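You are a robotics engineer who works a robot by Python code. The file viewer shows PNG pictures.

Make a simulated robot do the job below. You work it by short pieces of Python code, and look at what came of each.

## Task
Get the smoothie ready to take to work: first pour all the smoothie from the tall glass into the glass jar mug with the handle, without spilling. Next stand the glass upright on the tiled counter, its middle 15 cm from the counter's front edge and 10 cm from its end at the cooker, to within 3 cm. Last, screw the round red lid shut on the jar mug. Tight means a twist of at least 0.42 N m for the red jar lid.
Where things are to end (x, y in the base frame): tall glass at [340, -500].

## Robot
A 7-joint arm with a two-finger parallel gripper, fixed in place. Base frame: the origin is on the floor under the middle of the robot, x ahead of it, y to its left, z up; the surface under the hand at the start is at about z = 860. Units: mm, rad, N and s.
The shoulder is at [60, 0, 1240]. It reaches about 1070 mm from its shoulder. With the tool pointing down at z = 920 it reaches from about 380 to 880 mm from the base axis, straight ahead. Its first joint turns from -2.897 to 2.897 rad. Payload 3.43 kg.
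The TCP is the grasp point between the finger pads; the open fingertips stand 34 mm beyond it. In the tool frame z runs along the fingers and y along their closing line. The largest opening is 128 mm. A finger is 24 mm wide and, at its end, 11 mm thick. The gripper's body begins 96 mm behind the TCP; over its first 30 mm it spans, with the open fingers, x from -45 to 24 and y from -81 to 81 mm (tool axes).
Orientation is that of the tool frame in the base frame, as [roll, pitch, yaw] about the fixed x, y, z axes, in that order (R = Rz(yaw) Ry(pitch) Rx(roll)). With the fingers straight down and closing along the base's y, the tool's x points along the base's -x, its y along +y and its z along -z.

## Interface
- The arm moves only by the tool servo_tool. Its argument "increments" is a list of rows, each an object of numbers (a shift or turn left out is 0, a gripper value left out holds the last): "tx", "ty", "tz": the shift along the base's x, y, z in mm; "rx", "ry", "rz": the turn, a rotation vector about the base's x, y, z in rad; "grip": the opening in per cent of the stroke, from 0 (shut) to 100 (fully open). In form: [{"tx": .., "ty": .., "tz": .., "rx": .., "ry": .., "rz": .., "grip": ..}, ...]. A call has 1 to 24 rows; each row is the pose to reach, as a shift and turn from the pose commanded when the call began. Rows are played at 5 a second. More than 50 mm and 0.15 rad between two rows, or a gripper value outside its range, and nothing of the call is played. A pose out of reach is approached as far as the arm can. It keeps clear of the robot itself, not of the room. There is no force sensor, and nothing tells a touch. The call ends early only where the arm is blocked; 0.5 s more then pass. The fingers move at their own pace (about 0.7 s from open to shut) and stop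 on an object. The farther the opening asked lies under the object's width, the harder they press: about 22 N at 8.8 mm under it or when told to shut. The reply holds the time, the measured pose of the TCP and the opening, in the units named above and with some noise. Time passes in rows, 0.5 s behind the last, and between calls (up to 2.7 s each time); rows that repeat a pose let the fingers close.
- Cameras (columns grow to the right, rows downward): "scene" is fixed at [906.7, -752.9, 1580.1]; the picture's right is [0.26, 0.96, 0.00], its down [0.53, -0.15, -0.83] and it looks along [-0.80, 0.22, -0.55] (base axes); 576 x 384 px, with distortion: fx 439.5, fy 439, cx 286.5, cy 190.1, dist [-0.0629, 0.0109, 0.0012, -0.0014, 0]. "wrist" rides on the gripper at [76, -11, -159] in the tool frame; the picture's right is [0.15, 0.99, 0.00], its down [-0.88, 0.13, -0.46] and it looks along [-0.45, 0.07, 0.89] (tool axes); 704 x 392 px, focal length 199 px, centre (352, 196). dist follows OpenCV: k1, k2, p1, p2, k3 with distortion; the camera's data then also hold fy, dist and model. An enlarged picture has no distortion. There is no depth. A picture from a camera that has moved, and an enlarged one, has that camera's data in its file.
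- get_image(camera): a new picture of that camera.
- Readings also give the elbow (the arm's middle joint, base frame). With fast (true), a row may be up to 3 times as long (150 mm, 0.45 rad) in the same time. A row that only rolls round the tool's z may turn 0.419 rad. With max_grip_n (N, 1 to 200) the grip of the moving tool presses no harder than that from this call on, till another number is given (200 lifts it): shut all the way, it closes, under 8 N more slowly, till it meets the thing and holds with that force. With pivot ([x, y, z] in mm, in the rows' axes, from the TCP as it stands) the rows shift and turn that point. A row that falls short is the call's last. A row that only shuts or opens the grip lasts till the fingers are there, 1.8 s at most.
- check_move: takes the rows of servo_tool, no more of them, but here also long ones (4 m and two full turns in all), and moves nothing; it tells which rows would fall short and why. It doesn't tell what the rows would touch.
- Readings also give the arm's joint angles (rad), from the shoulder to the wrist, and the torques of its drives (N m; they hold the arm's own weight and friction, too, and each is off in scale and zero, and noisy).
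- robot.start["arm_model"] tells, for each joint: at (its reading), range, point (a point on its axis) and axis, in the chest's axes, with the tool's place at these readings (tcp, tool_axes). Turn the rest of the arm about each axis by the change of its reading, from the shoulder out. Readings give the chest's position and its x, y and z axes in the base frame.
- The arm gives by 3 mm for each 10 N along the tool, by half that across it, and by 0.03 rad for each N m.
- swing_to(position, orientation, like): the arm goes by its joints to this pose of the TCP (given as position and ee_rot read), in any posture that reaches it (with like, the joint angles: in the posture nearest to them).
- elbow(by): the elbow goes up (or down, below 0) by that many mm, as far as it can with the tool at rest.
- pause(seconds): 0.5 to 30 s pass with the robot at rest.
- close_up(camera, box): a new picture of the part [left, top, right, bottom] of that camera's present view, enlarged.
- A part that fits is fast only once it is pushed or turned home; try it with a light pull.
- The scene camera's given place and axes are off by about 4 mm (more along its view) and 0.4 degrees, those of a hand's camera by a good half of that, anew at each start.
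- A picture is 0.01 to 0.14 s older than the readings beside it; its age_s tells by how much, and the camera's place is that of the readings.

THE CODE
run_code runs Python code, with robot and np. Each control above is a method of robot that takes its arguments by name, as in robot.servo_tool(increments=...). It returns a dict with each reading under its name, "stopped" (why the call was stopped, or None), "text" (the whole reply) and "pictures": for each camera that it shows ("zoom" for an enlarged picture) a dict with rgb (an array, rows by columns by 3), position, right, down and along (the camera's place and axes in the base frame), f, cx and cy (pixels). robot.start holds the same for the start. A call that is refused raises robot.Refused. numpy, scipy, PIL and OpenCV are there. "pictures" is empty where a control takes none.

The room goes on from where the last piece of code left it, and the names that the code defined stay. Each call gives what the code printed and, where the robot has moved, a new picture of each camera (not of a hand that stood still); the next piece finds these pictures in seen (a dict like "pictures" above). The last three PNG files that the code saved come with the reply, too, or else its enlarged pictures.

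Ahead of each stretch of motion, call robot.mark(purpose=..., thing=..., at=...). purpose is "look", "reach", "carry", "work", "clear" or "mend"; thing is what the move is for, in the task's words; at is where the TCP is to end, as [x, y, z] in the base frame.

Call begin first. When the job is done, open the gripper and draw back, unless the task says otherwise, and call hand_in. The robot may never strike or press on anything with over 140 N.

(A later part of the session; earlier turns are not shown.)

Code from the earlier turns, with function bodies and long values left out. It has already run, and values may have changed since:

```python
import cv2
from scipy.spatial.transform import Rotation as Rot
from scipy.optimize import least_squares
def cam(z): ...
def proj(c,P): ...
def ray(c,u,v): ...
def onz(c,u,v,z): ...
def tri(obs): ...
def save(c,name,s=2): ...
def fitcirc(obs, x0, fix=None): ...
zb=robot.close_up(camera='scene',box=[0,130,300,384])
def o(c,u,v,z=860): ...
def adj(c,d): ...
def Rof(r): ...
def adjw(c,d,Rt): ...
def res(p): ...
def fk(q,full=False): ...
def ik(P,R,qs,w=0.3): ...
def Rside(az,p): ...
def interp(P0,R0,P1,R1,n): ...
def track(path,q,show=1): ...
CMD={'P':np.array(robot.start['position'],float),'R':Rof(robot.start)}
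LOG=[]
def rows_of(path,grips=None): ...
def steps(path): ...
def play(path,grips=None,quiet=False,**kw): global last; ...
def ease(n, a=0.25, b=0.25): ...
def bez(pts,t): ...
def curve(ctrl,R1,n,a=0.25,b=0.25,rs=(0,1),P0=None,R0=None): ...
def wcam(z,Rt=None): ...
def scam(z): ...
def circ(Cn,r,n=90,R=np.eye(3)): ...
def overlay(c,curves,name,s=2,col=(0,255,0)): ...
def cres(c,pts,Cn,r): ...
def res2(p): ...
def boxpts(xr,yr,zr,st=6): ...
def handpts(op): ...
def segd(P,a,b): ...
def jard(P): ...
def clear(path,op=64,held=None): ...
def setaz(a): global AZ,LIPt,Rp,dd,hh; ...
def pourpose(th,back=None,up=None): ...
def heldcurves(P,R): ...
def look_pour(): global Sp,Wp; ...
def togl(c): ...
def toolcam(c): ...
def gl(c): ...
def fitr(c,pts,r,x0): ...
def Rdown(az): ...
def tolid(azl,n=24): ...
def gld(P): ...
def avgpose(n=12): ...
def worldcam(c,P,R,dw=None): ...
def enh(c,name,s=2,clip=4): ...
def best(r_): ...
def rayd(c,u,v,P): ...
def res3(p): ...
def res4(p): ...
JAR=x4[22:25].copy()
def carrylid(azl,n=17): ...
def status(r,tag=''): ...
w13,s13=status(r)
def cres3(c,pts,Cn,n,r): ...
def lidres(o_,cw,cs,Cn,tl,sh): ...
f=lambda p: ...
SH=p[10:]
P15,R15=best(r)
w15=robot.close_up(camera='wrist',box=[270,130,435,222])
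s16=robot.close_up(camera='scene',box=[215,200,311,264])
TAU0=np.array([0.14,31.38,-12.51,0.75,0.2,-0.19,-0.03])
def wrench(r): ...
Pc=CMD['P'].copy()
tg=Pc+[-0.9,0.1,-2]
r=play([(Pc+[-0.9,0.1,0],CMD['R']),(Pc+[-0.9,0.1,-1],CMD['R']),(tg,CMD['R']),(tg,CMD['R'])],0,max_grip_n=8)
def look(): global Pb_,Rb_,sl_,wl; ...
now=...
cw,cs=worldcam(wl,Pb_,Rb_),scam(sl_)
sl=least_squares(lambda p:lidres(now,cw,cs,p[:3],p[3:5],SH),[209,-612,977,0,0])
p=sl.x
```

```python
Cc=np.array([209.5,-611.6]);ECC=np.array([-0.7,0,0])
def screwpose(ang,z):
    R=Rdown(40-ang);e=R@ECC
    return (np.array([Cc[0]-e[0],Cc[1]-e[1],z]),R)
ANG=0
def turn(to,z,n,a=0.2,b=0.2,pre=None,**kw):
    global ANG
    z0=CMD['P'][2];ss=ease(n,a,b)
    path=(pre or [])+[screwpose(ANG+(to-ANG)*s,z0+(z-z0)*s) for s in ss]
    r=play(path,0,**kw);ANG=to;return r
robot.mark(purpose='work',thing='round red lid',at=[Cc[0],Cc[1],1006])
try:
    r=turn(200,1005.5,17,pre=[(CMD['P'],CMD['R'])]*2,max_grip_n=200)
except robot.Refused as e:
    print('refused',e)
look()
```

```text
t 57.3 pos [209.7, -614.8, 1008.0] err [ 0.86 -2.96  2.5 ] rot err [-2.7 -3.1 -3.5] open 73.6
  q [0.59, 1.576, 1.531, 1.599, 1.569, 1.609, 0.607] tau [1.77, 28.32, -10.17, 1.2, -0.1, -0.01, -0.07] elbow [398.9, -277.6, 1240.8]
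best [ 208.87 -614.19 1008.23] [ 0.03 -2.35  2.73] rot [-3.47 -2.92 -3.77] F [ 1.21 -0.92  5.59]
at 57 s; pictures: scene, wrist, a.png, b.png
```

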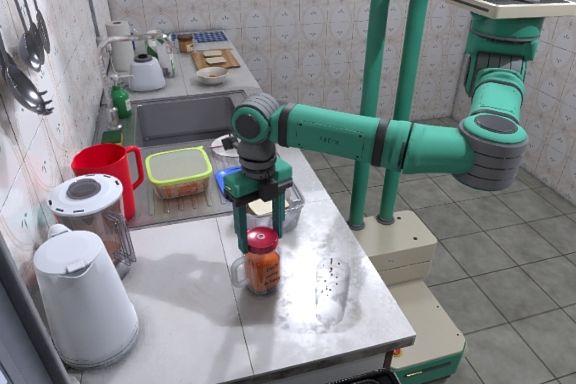

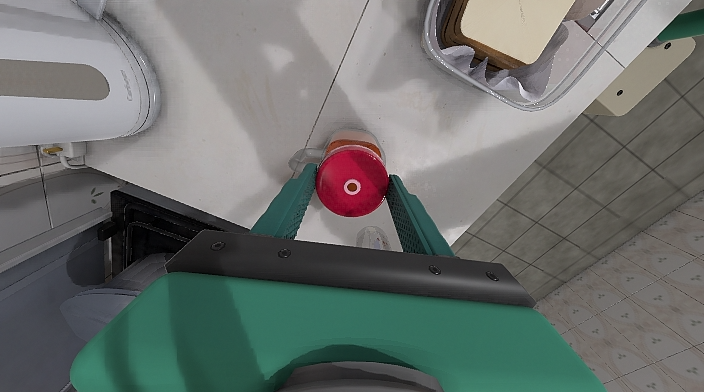

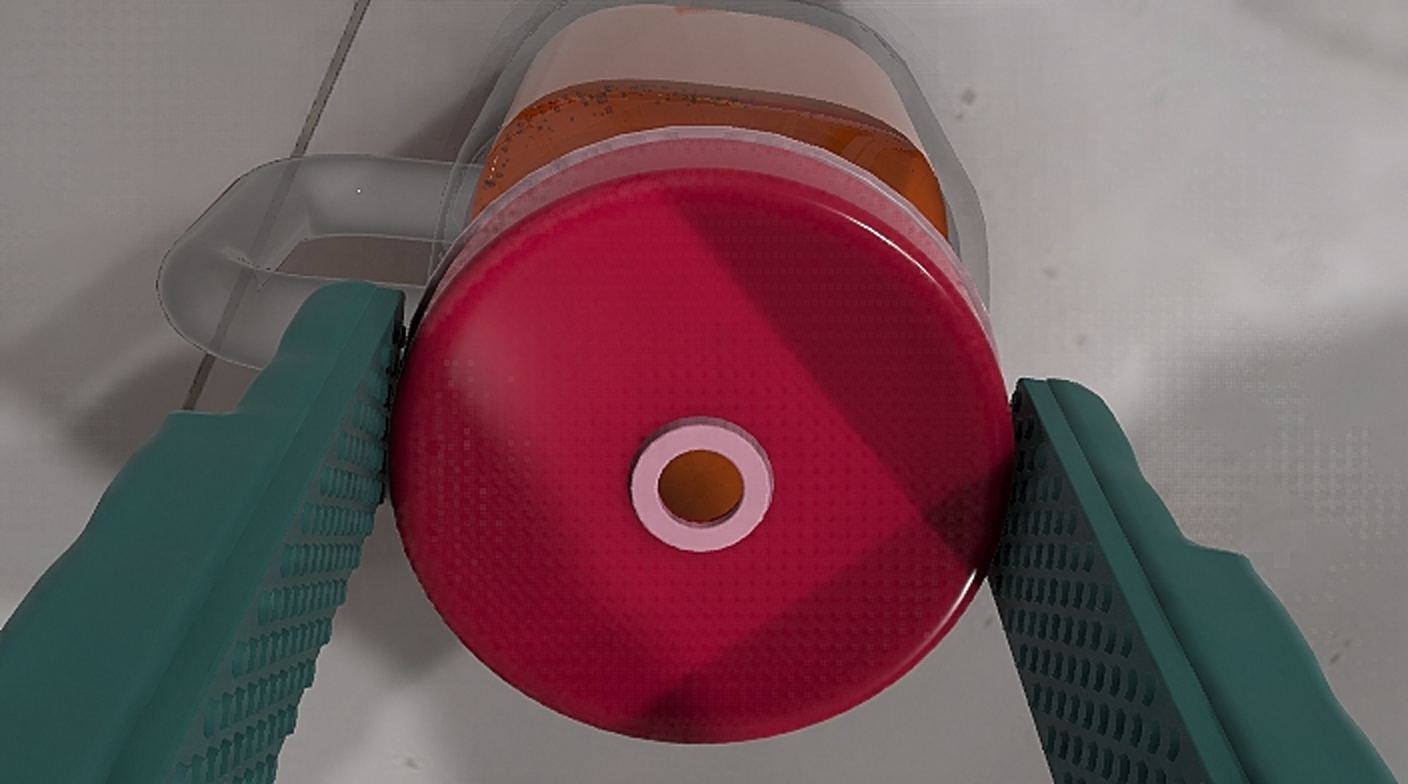

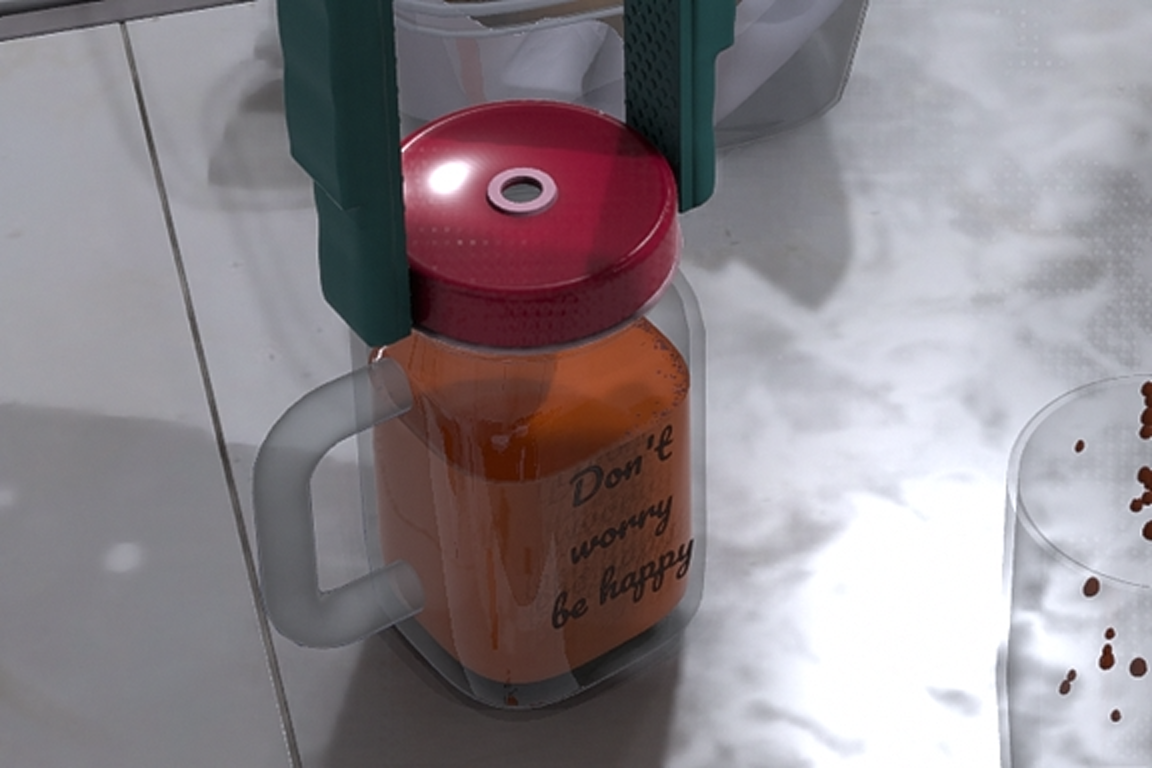

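```python
def handle_az(c,u,v,r=65.5):
    d=ray(c,u/2,v/2);p=c['position']
    a=d[0]**2+d[1]**2;e=p[:2]-JAR[:2];b=2*(e@d[:2]);cc=e@e-r*r
    t=(-b-np.sqrt(max(0,b*b-4*a*cc)))/(2*a);P=p+d*t
    return round(float(np.degrees(np.arctan2(P[1]-JAR[1],P[0]-JAR[0]))),1),round(float(P[2]))
print('before',handle_az(scam(s13),463,560),'now',handle_az(scam(sl_),286,540))
print('tri',tri([(scam(sl_),290/2,465/2),(worldcam(wl,Pb_,Rb_),205/2,290/2)]))
sPrev=sl_
robot.mark(purpose='work',thing='round red lid',at=[Cc[0],Cc[1],1000.5])
pre=[screwpose(ANG,z) for z in (1003.5,1001.5,1000.5)]
z0=1000.5;ss=ease(6,0.25,0.25)
r=play(pre+[screwpose(200+50*s,1000.5-0.4*s) for s in ss],0);ANG=250
look()
```

```text
before (-27.1, 935) now (-81.0, 905)
tri (array([ 235.72, -677.66,  943.92]), [1.2978457632392522, 1.297845763239267])
t 59.5 pos [209.1, -612.9, 1008.7] err [ 0.21 -1.65  8.6 ] rot err [ 0.5 -0.3  3. ] open 73.5
  q [0.588, 1.581, 1.539, 1.597, 1.559, 1.6, 1.477] tau [1.41, 23.77, -6.5, 1.22, 0.49, -0.77, 0.15] elbow [399.8, -275.2, 1245.7]
best [ 208.99 -613.18 1007.85] [ 0.1  -1.93  7.75] rot [-0.84  1.23  2.63] F [ 0.94  2.3  16.16]
at 59 s; pictures: scene, wrist, a.png, b.png
```

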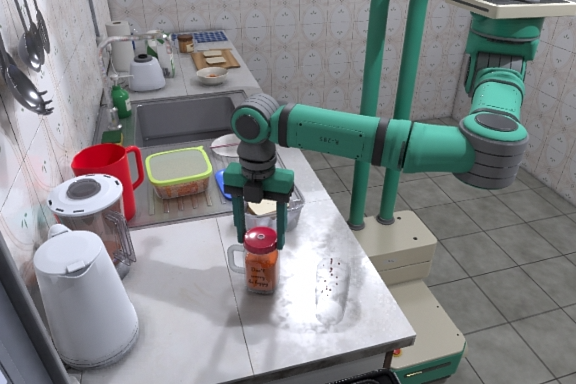

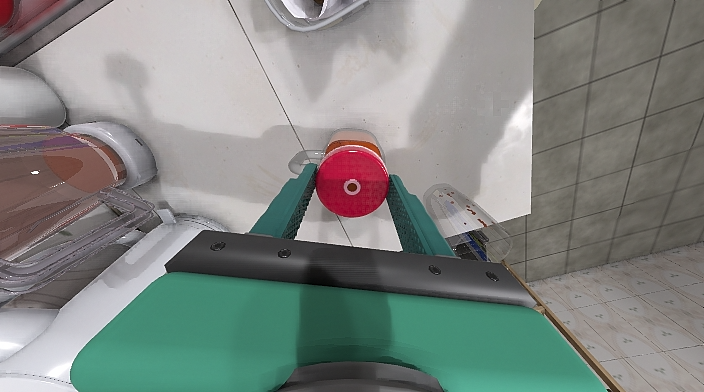

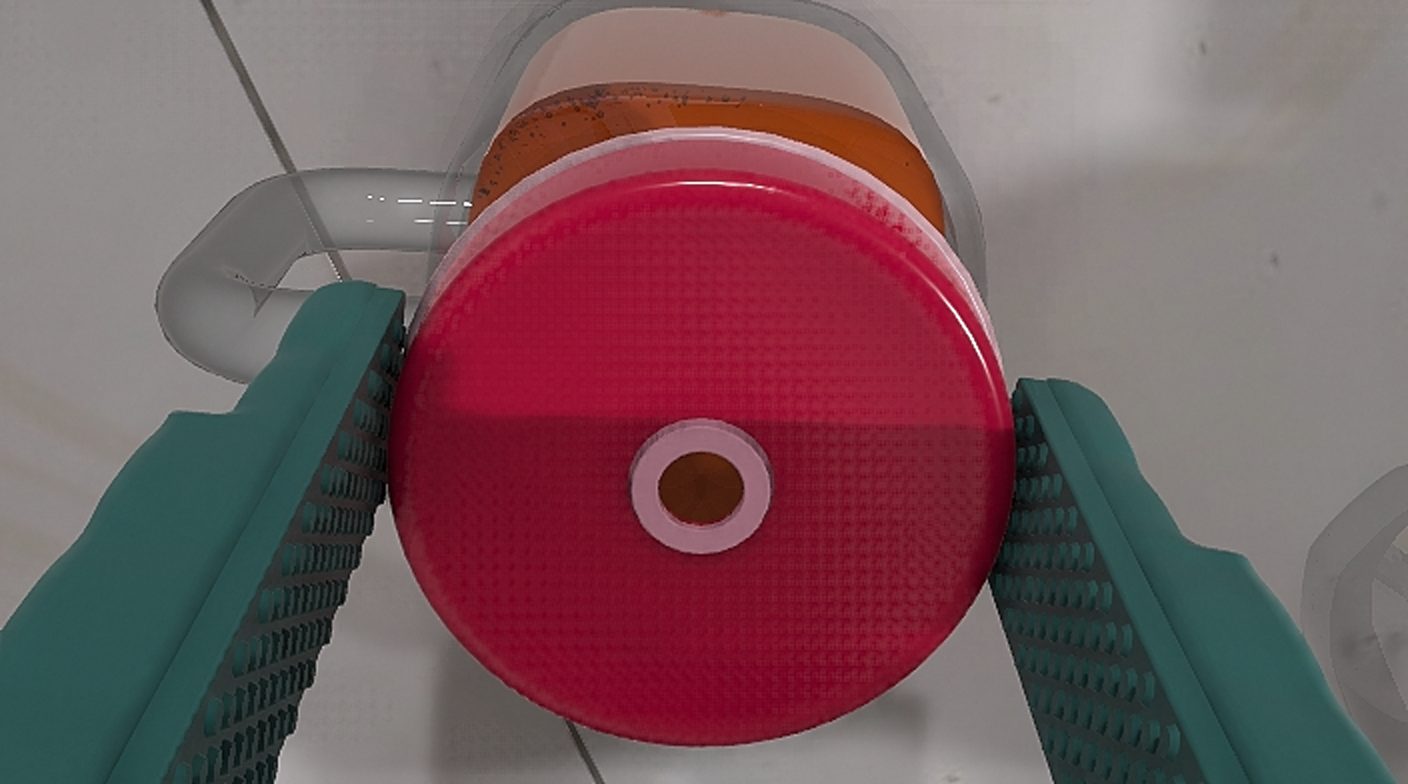

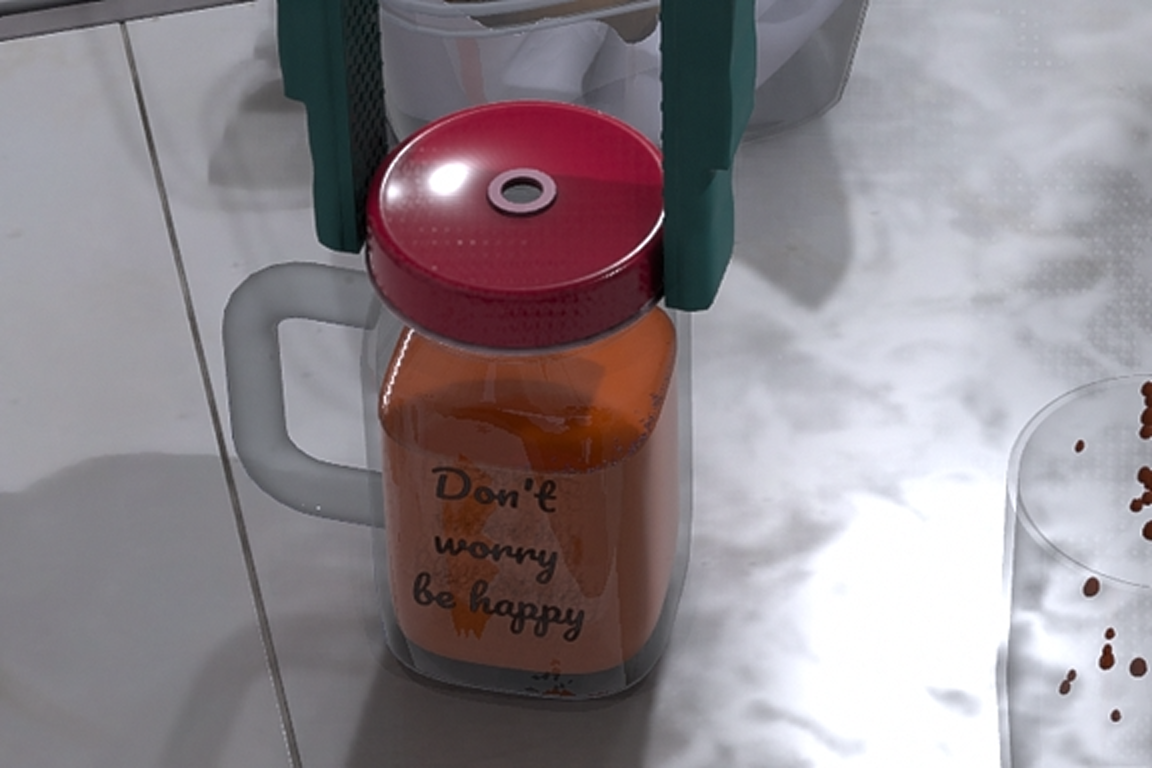

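```python
wPrev=wl
robot.mark(purpose='work',thing='round red lid',at=[Cc[0],Cc[1],993.5])
pre=[screwpose(ANG,z) for z in (998,995.5,993.5)]
r=play(pre+[screwpose(a,993.5) for a in (252,256,260,263,264)],0);ANG=264
look()
def cmp(a,b,name='c.png'):
    g1=cv2.cvtColor(cam(a)['rgb'],cv2.COLOR_RGB2GRAY);g2=cv2.cvtColor(cam(b)['rgb'],cv2.COLOR_RGB2GRAY);save(np.stack([g1,g2,g2],-1),name)
cmp(wPrev,wl)
```

```text
t 61.4 pos [209.4, -611.8, 1000.1] err [ 0.4  -0.69  6.6 ] rot err [-4.4 -6.9  0.4] open 72.2
  q [0.586, 1.567, 1.541, 1.604, 1.58, 1.599, 1.719] tau [1.71, 24.32, -5.62, 1.5, 0.19, -0.01, 0.14] elbow [398.8, -273.1, 1238.5]
best [ 209.46 -612.4  1000.01] [ 0.46 -1.29  6.51] rot [-4.91 -5.07  0.41] F [ 0.58 -0.39 15.4 ]
at 61 s; pictures: scene, wrist, a.png, b.png, c.png
```

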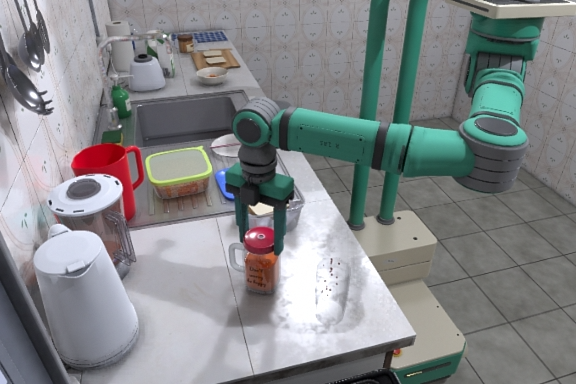

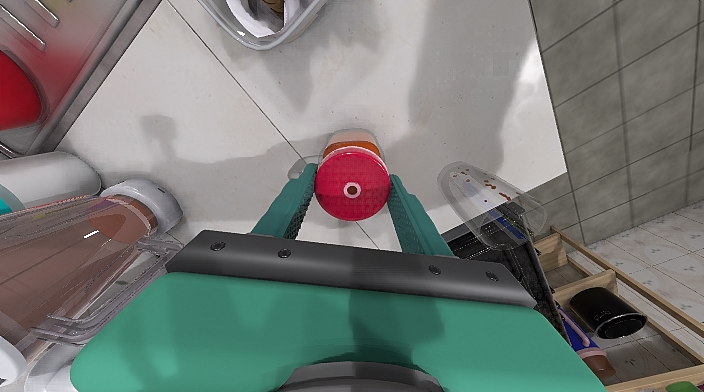

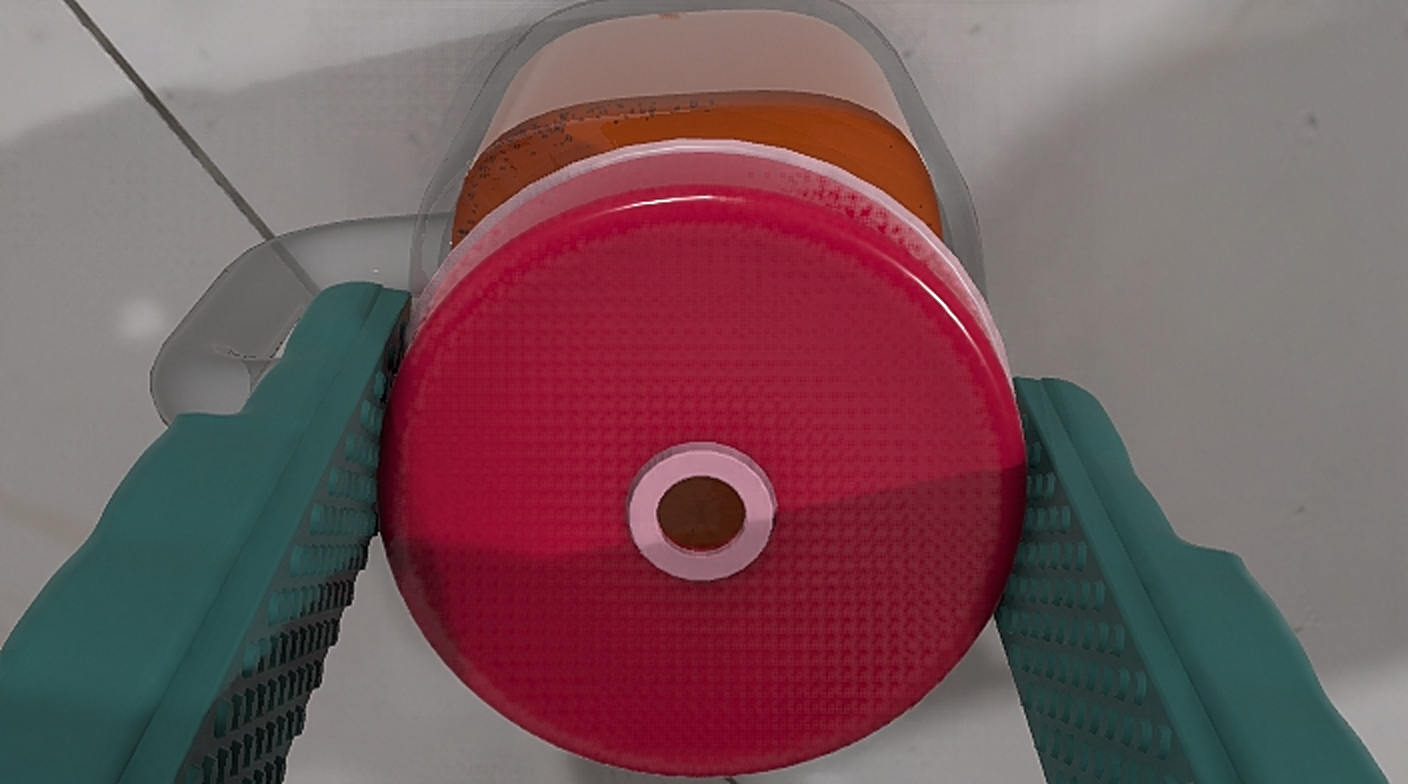

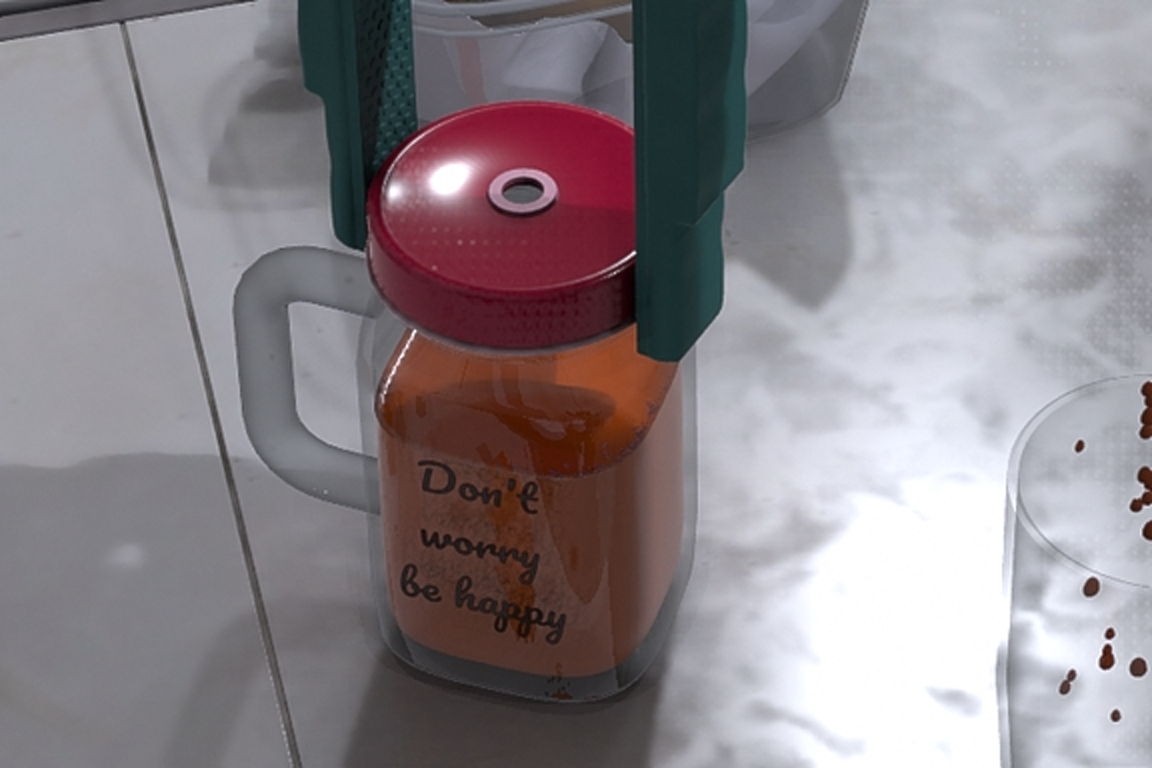

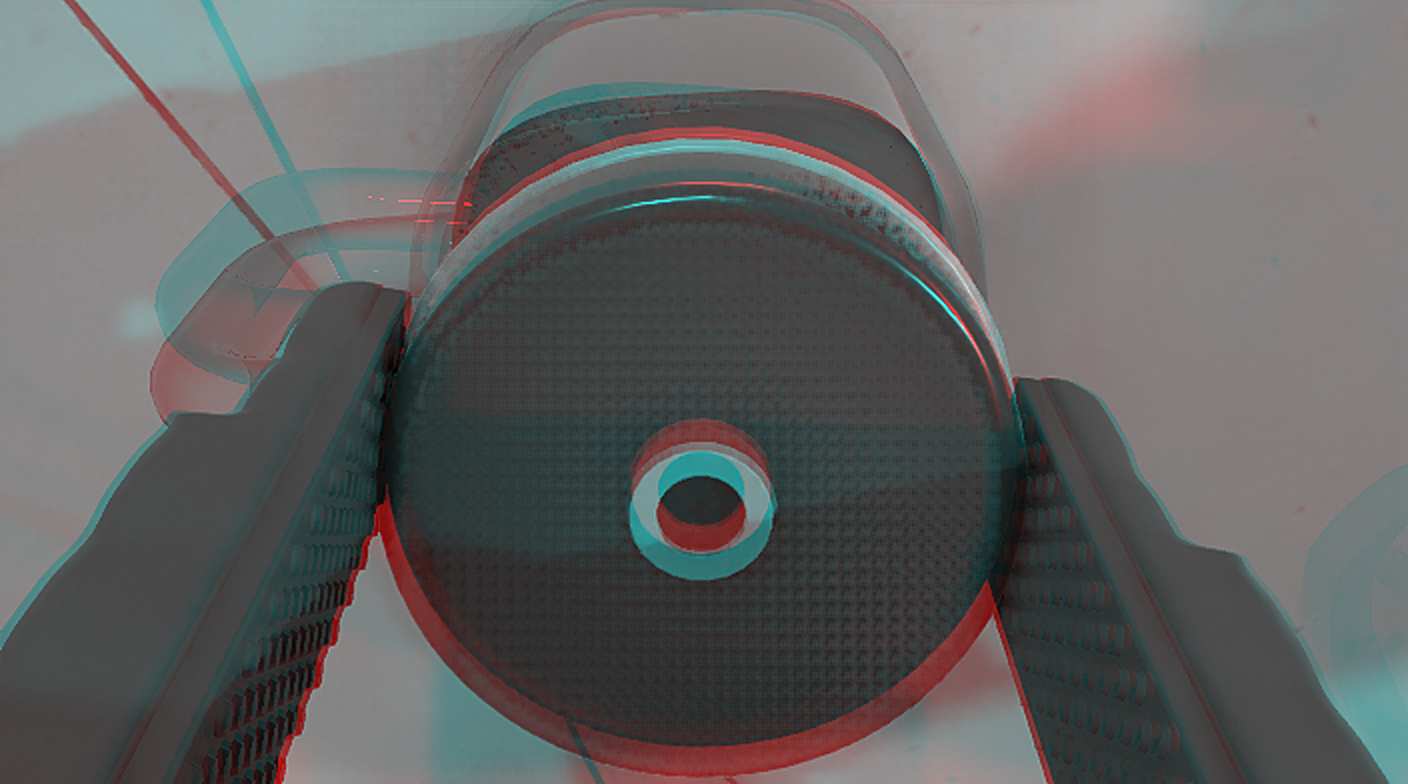

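```python
Wn=worldcam(wl,Pb_,Rb_)
Hh=tri([(scam(sl_),265/2,290/2),(Wn,200/2,385/2)]);print(Hh,np.degrees(np.arctan2(Hh[0][1]-JAR[1],Hh[0][0]-JAR[0])))
robot.mark(purpose='mend',thing='jar mug',at=[Cc[0],Cc[1],1005])
pre=[screwpose(a,z) for a,z in ((263.5,997),(263,1001),(263,1004),(263,1005))]
ss=ease(11,0.3,0.3)
r=play(pre+[screwpose(263-113*s,1005) for s in ss],0);ANG=150
look()
```

```text
(array([ 172.49, -671.6 ,  943.16]), [0.022093340705085826, 0.022093340705022575]) -122.30689238182528
t 64.6 pos [210.0, -613.1, 1004.1] err [ 0.74 -0.84 -0.9 ] rot err [ 1.1  0.2 -3.1] open 72.1
  q [0.588, 1.571, 1.536, 1.595, 1.567, 1.606, -0.26] tau [1.44, 34.64, -15.02, 0.89, 0.05, -0.19, -0.16] elbow [399.1, -275.8, 1238.6]
best [ 209.81 -613.01 1003.99] [ 0.55 -0.75 -1.01] rot [ 1.62  1.44 -3.47] F [ 0.8  -0.16 -6.64]
at 65 s; pictures: scene, wrist, a.png, b.png
```

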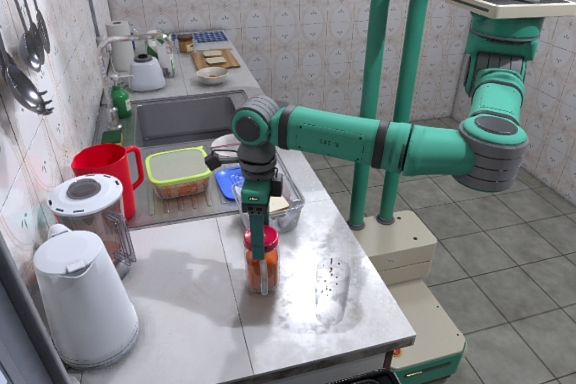

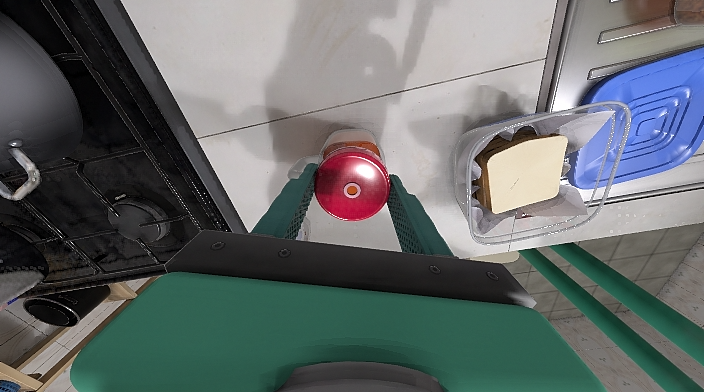

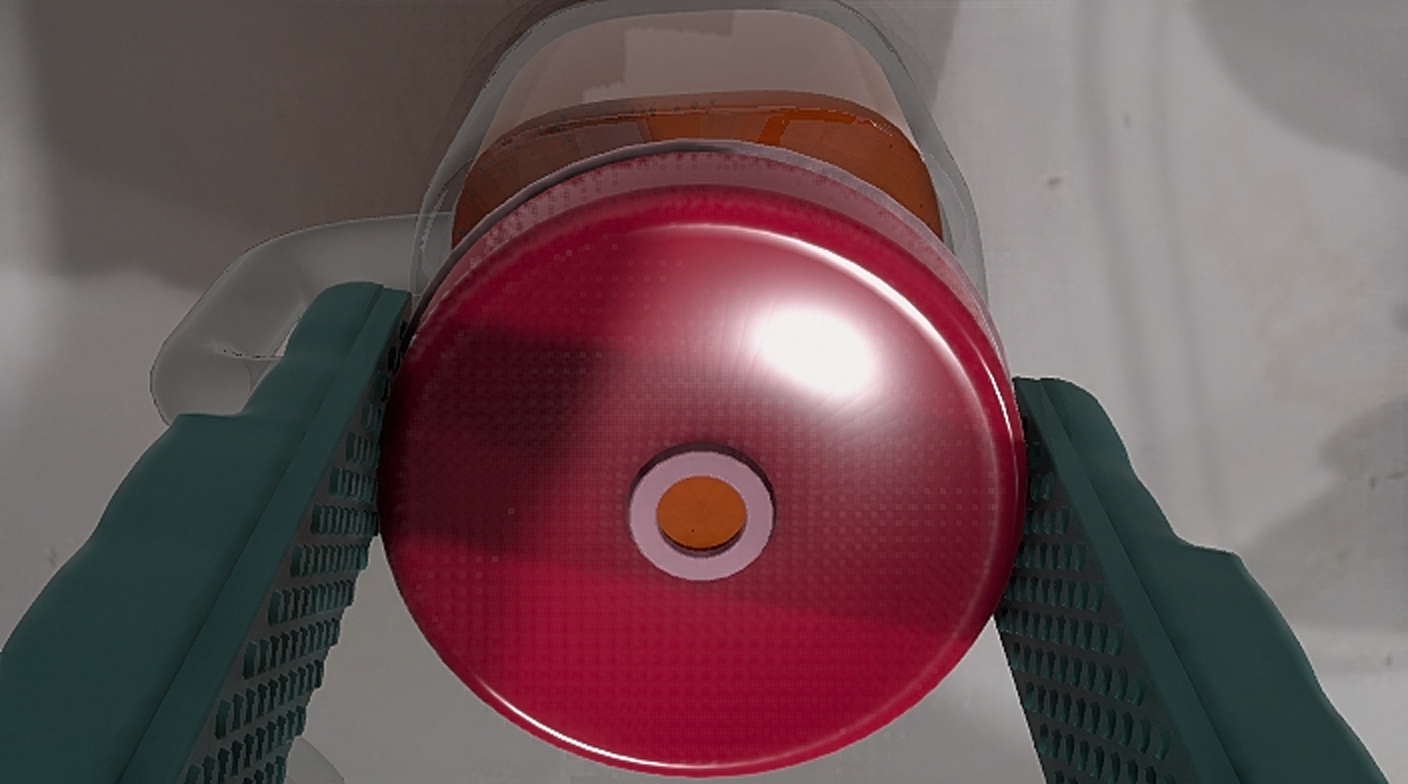

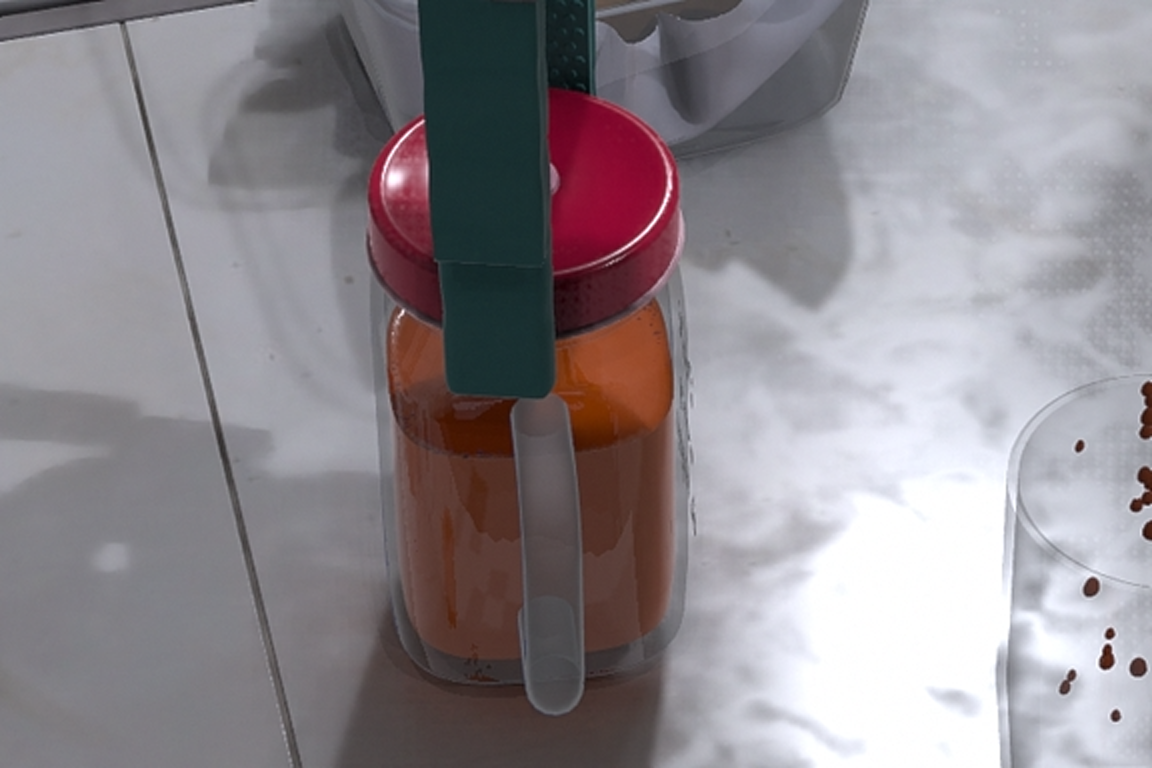

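```python
robot.mark(purpose='mend',thing='jar mug',at=[Cc[0],Cc[1],999.3])
r=play([screwpose(ANG,z) for z in (1002.5,1000.3,999.3)],0)
robot.mark(purpose='reach',thing='round red lid',at=[Cc[0],Cc[1],1022])
ECC=np.array([0.,0,0]);Cc=np.array([209.3,-611.6])
r=play([screwpose(ANG,z) for z in (999.3,999.3,1008,1022,1031,1033,1033,1032,1029,1025.5,1022)],[66,66,66,66,66,60,37.5,37.5,37.5,37.5,37.5])
look()
```

```text
t 65.3 pos [209.3, -615.4, 998.8] err [ 0.04 -3.14 -0.5 ] rot err [ 0.9  2.4 -7.1] open 72.1
  q [0.59, 1.567, 1.539, 1.593, 1.573, 1.602, -0.258] tau [0.91, 32.8, -14.22, 0.55, 0.21, -0.14, -0.23] elbow [397.5, -273.4, 1239.2]
t 68.3 pos [209.0, -613.3, 1025.7] err [-0.3 -1.7  3.7] rot err [-1.7  1.2 -7.1] open 48.0
  q [0.588, 1.6, 1.515, 1.597, 1.539, 1.623, -0.262] tau [1.32, 25.79, -8.85, 0.69, 0.4, -0.69, -0.06] elbow [399.9, -276.8, 1256.6]
best [ 208.62 -612.89 1026.09] [-0.68 -1.29  4.09] rot [-1.7   2.11 -5.88] F [ 0.9   2.03 11.16]
at 68 s; pictures: scene, wrist, a.png, b.png
```

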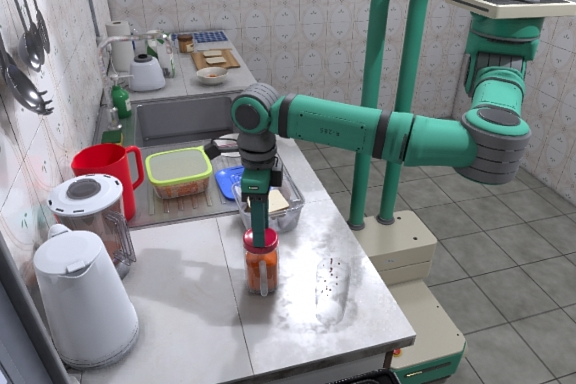

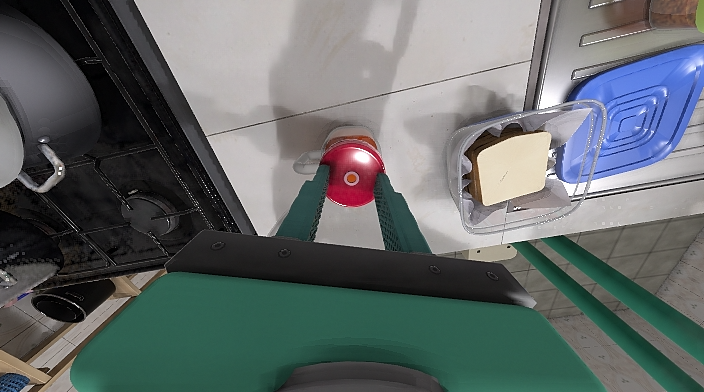

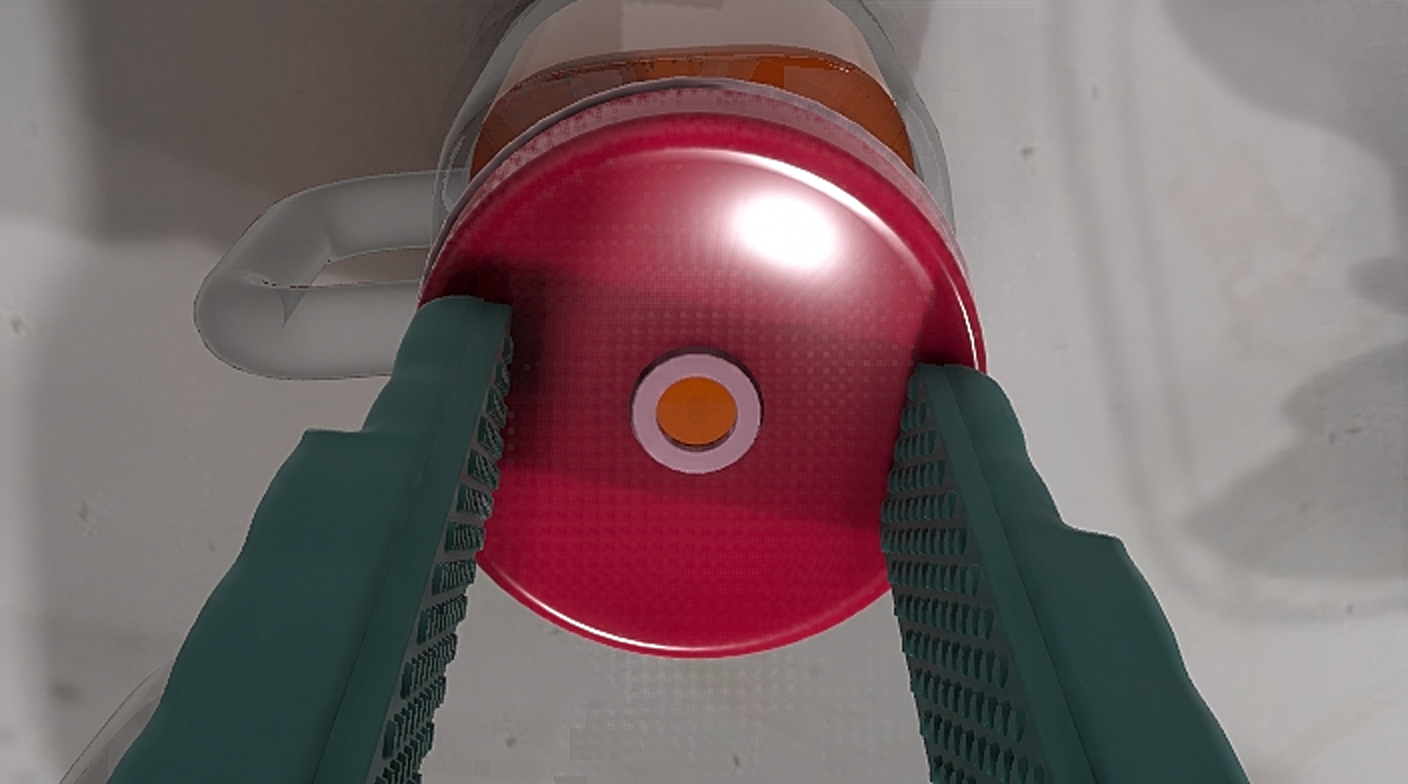

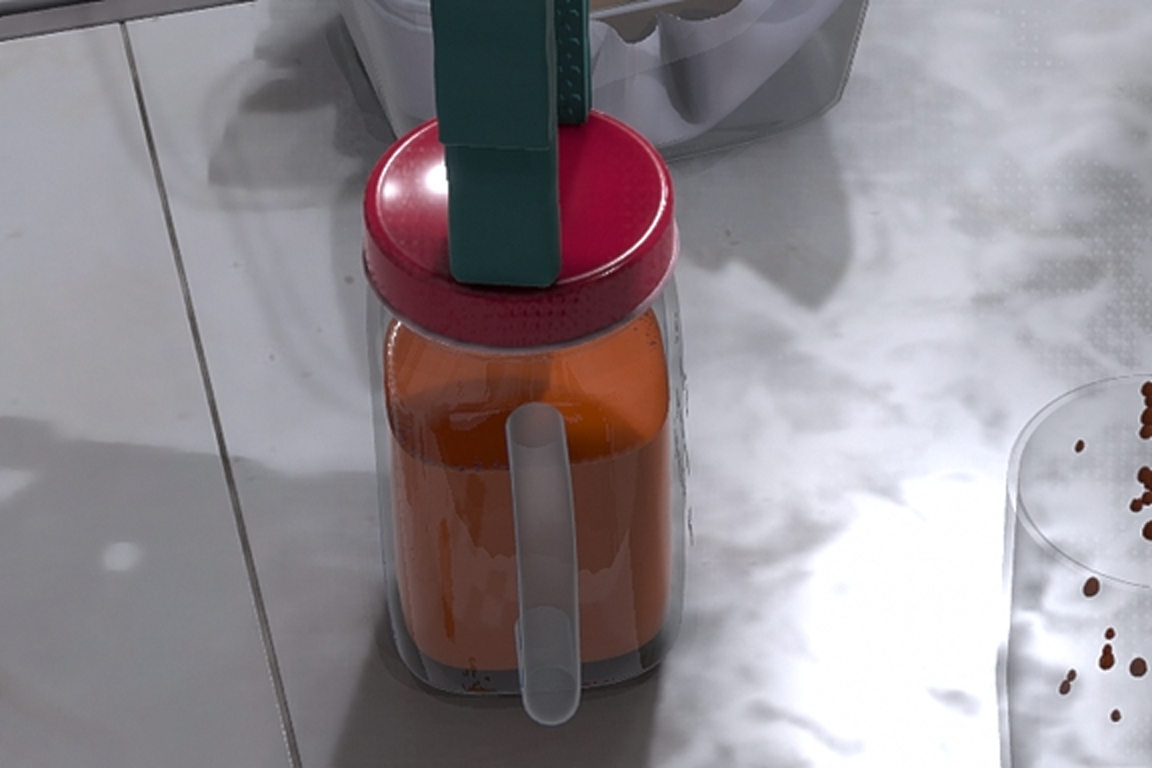

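```python
wPrev=wl;sPrev=sl_
robot.mark(purpose='work',thing='round red lid',at=[Cc[0],Cc[1],1006.5])
r=play([screwpose(ANG,z) for z in (1018,1013,1009,1006.5)]+[screwpose(a,1006.5) for a in (152,155.5,159.5,163.5,166.5,168)],37.5);ANG=168
look();cmp(wPrev,wl)
```

```text
t 70.6 pos [209.2, -614.6, 1025.3] err [-0.1 -3.  18.8] rot err [-1.3  1.5 17. ] open 48.0
  q [0.592, 1.6, 1.518, 1.588, 1.539, 1.62, 0.033] tau [1.57, 10.77, 4.96, 1.68, 0.39, -0.45, 0.53] elbow [395.9, -276.5, 1256.2]
best [ 208.96 -614.82 1025.22] [-0.34 -3.22 18.72] rot [-1.51  2.62 18.33] F [ 0.95  1.3  43.11]
at 71 s; pictures: scene, wrist, a.png, b.png, c.png
```

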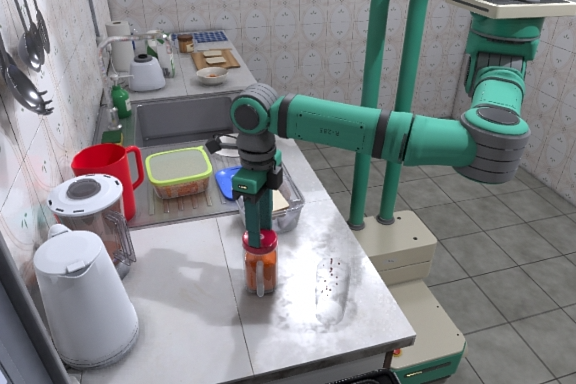

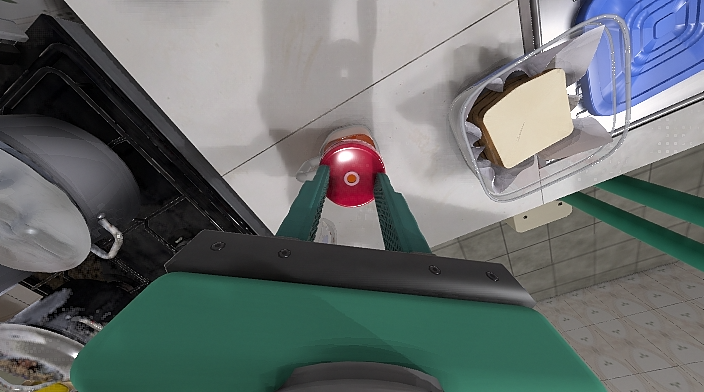

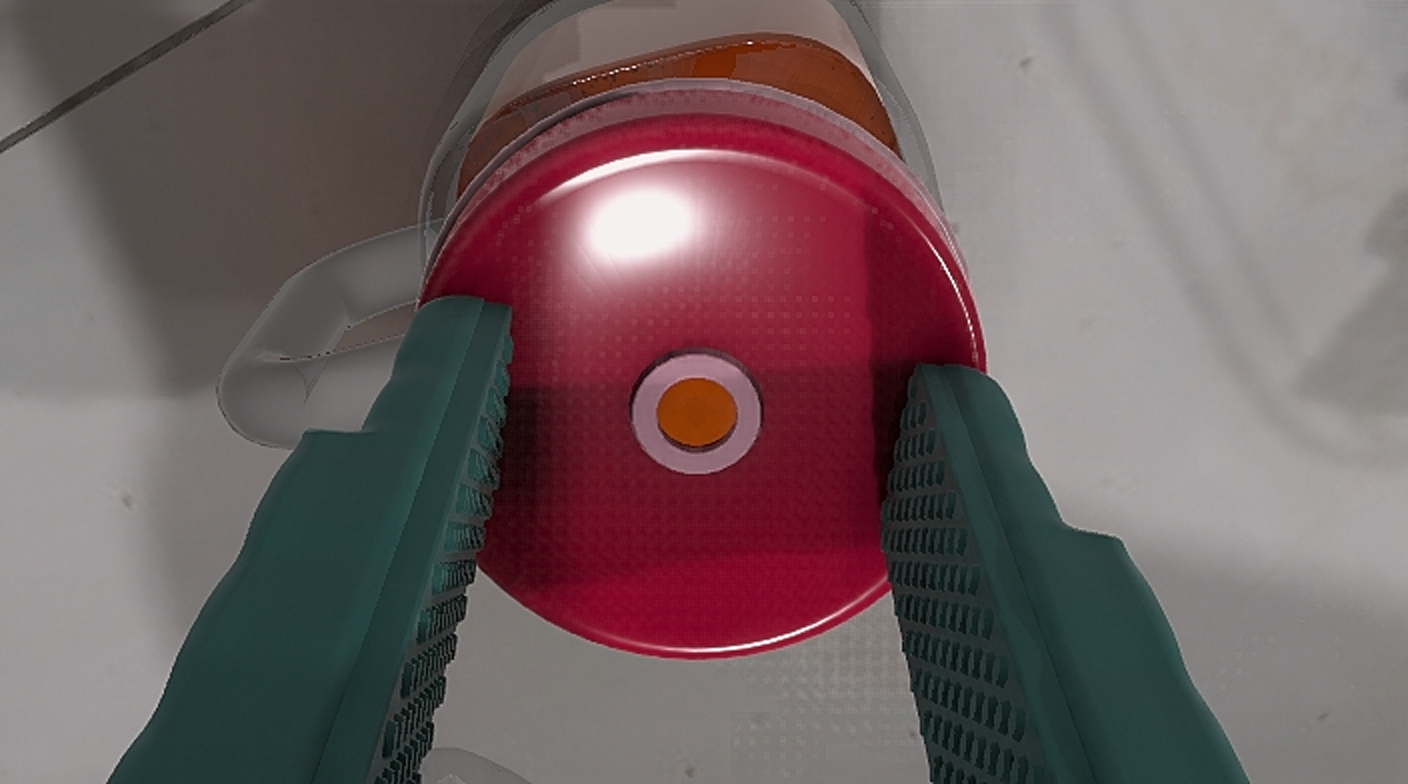

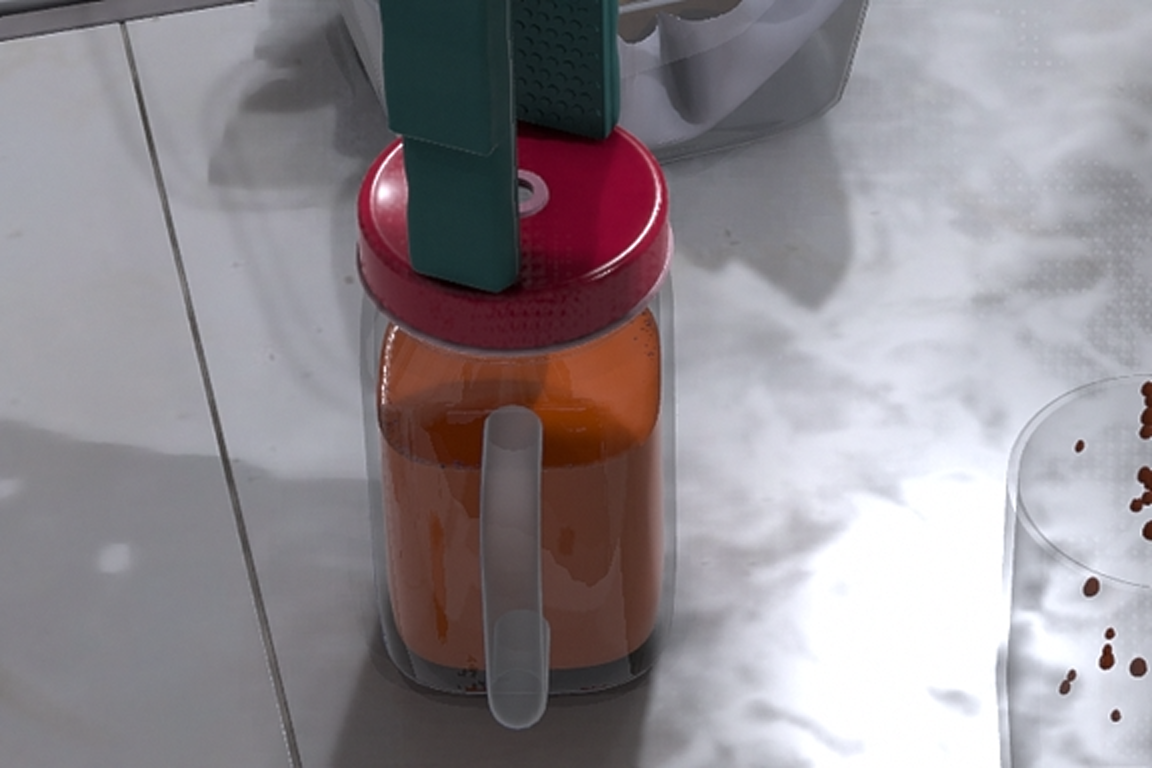

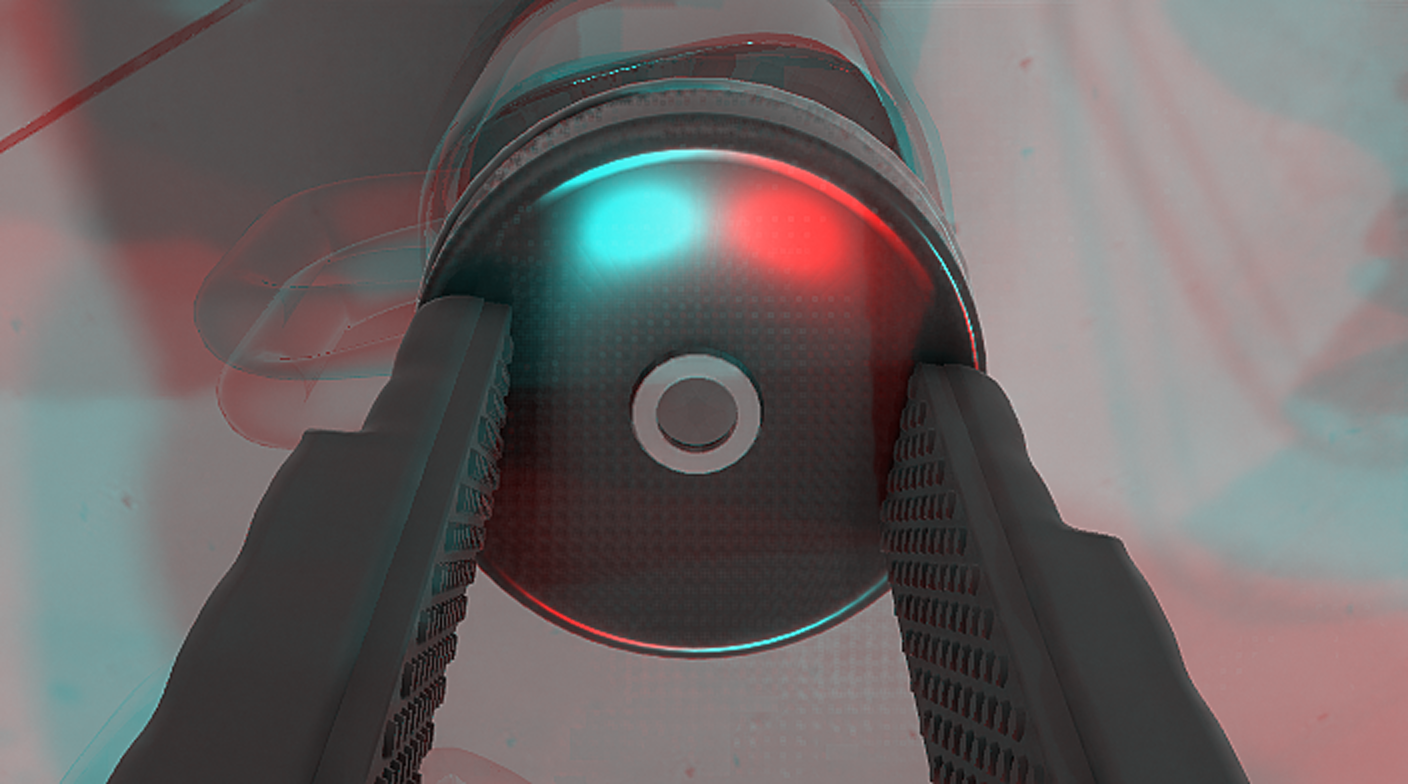

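```python
Pend=np.array([190,-570,1150.])
robot.mark(purpose='clear',thing='round red lid',at=Pend.tolist())
up=[screwpose(a,z) for a,z in ((167.6,1012),(167.1,1020),(166.8,1029),(166.8,1042))]
rest=curve([up[-1][0]+[0,0,70],Pend],up[-1][1],6,0,0.6,P0=up[-1][0],R0=up[-1][1])
r=play(up+rest,[37.5]*4+[100]*6)
Pf,Rf=best(r)
sf=robot.close_up(camera='scene',box=[200,205,425,355]);Sf=scam(sf)
overlay(Sf,[circ([340,-500,989.5],33.9,40),circ([340,-500,859.3],31,40)],'a.png')
sg=robot.close_up(camera='scene',box=[210,215,324,301]);save(cam(sg),'b.png')
sh=robot.close_up(camera='scene',box=[0,130,300,384]);cmp(zb,sh,'c.png')
```

```text
t 73.0 pos [189.7, -570.0, 1151.5] err [-0.3  0.   1.5] rot err [ 4.4 -4.1  0.1] open 128.0
  q [0.543, 1.792, 1.408, 1.682, 1.33, 1.709, -0.045] tau [1.54, 29.82, -12.89, -1.45, 0.04, -0.14, -0.11] elbow [402.8, -254.5, 1339.6]
at 73 s; pictures: scene, wrist, a.png, b.png, c.png
```

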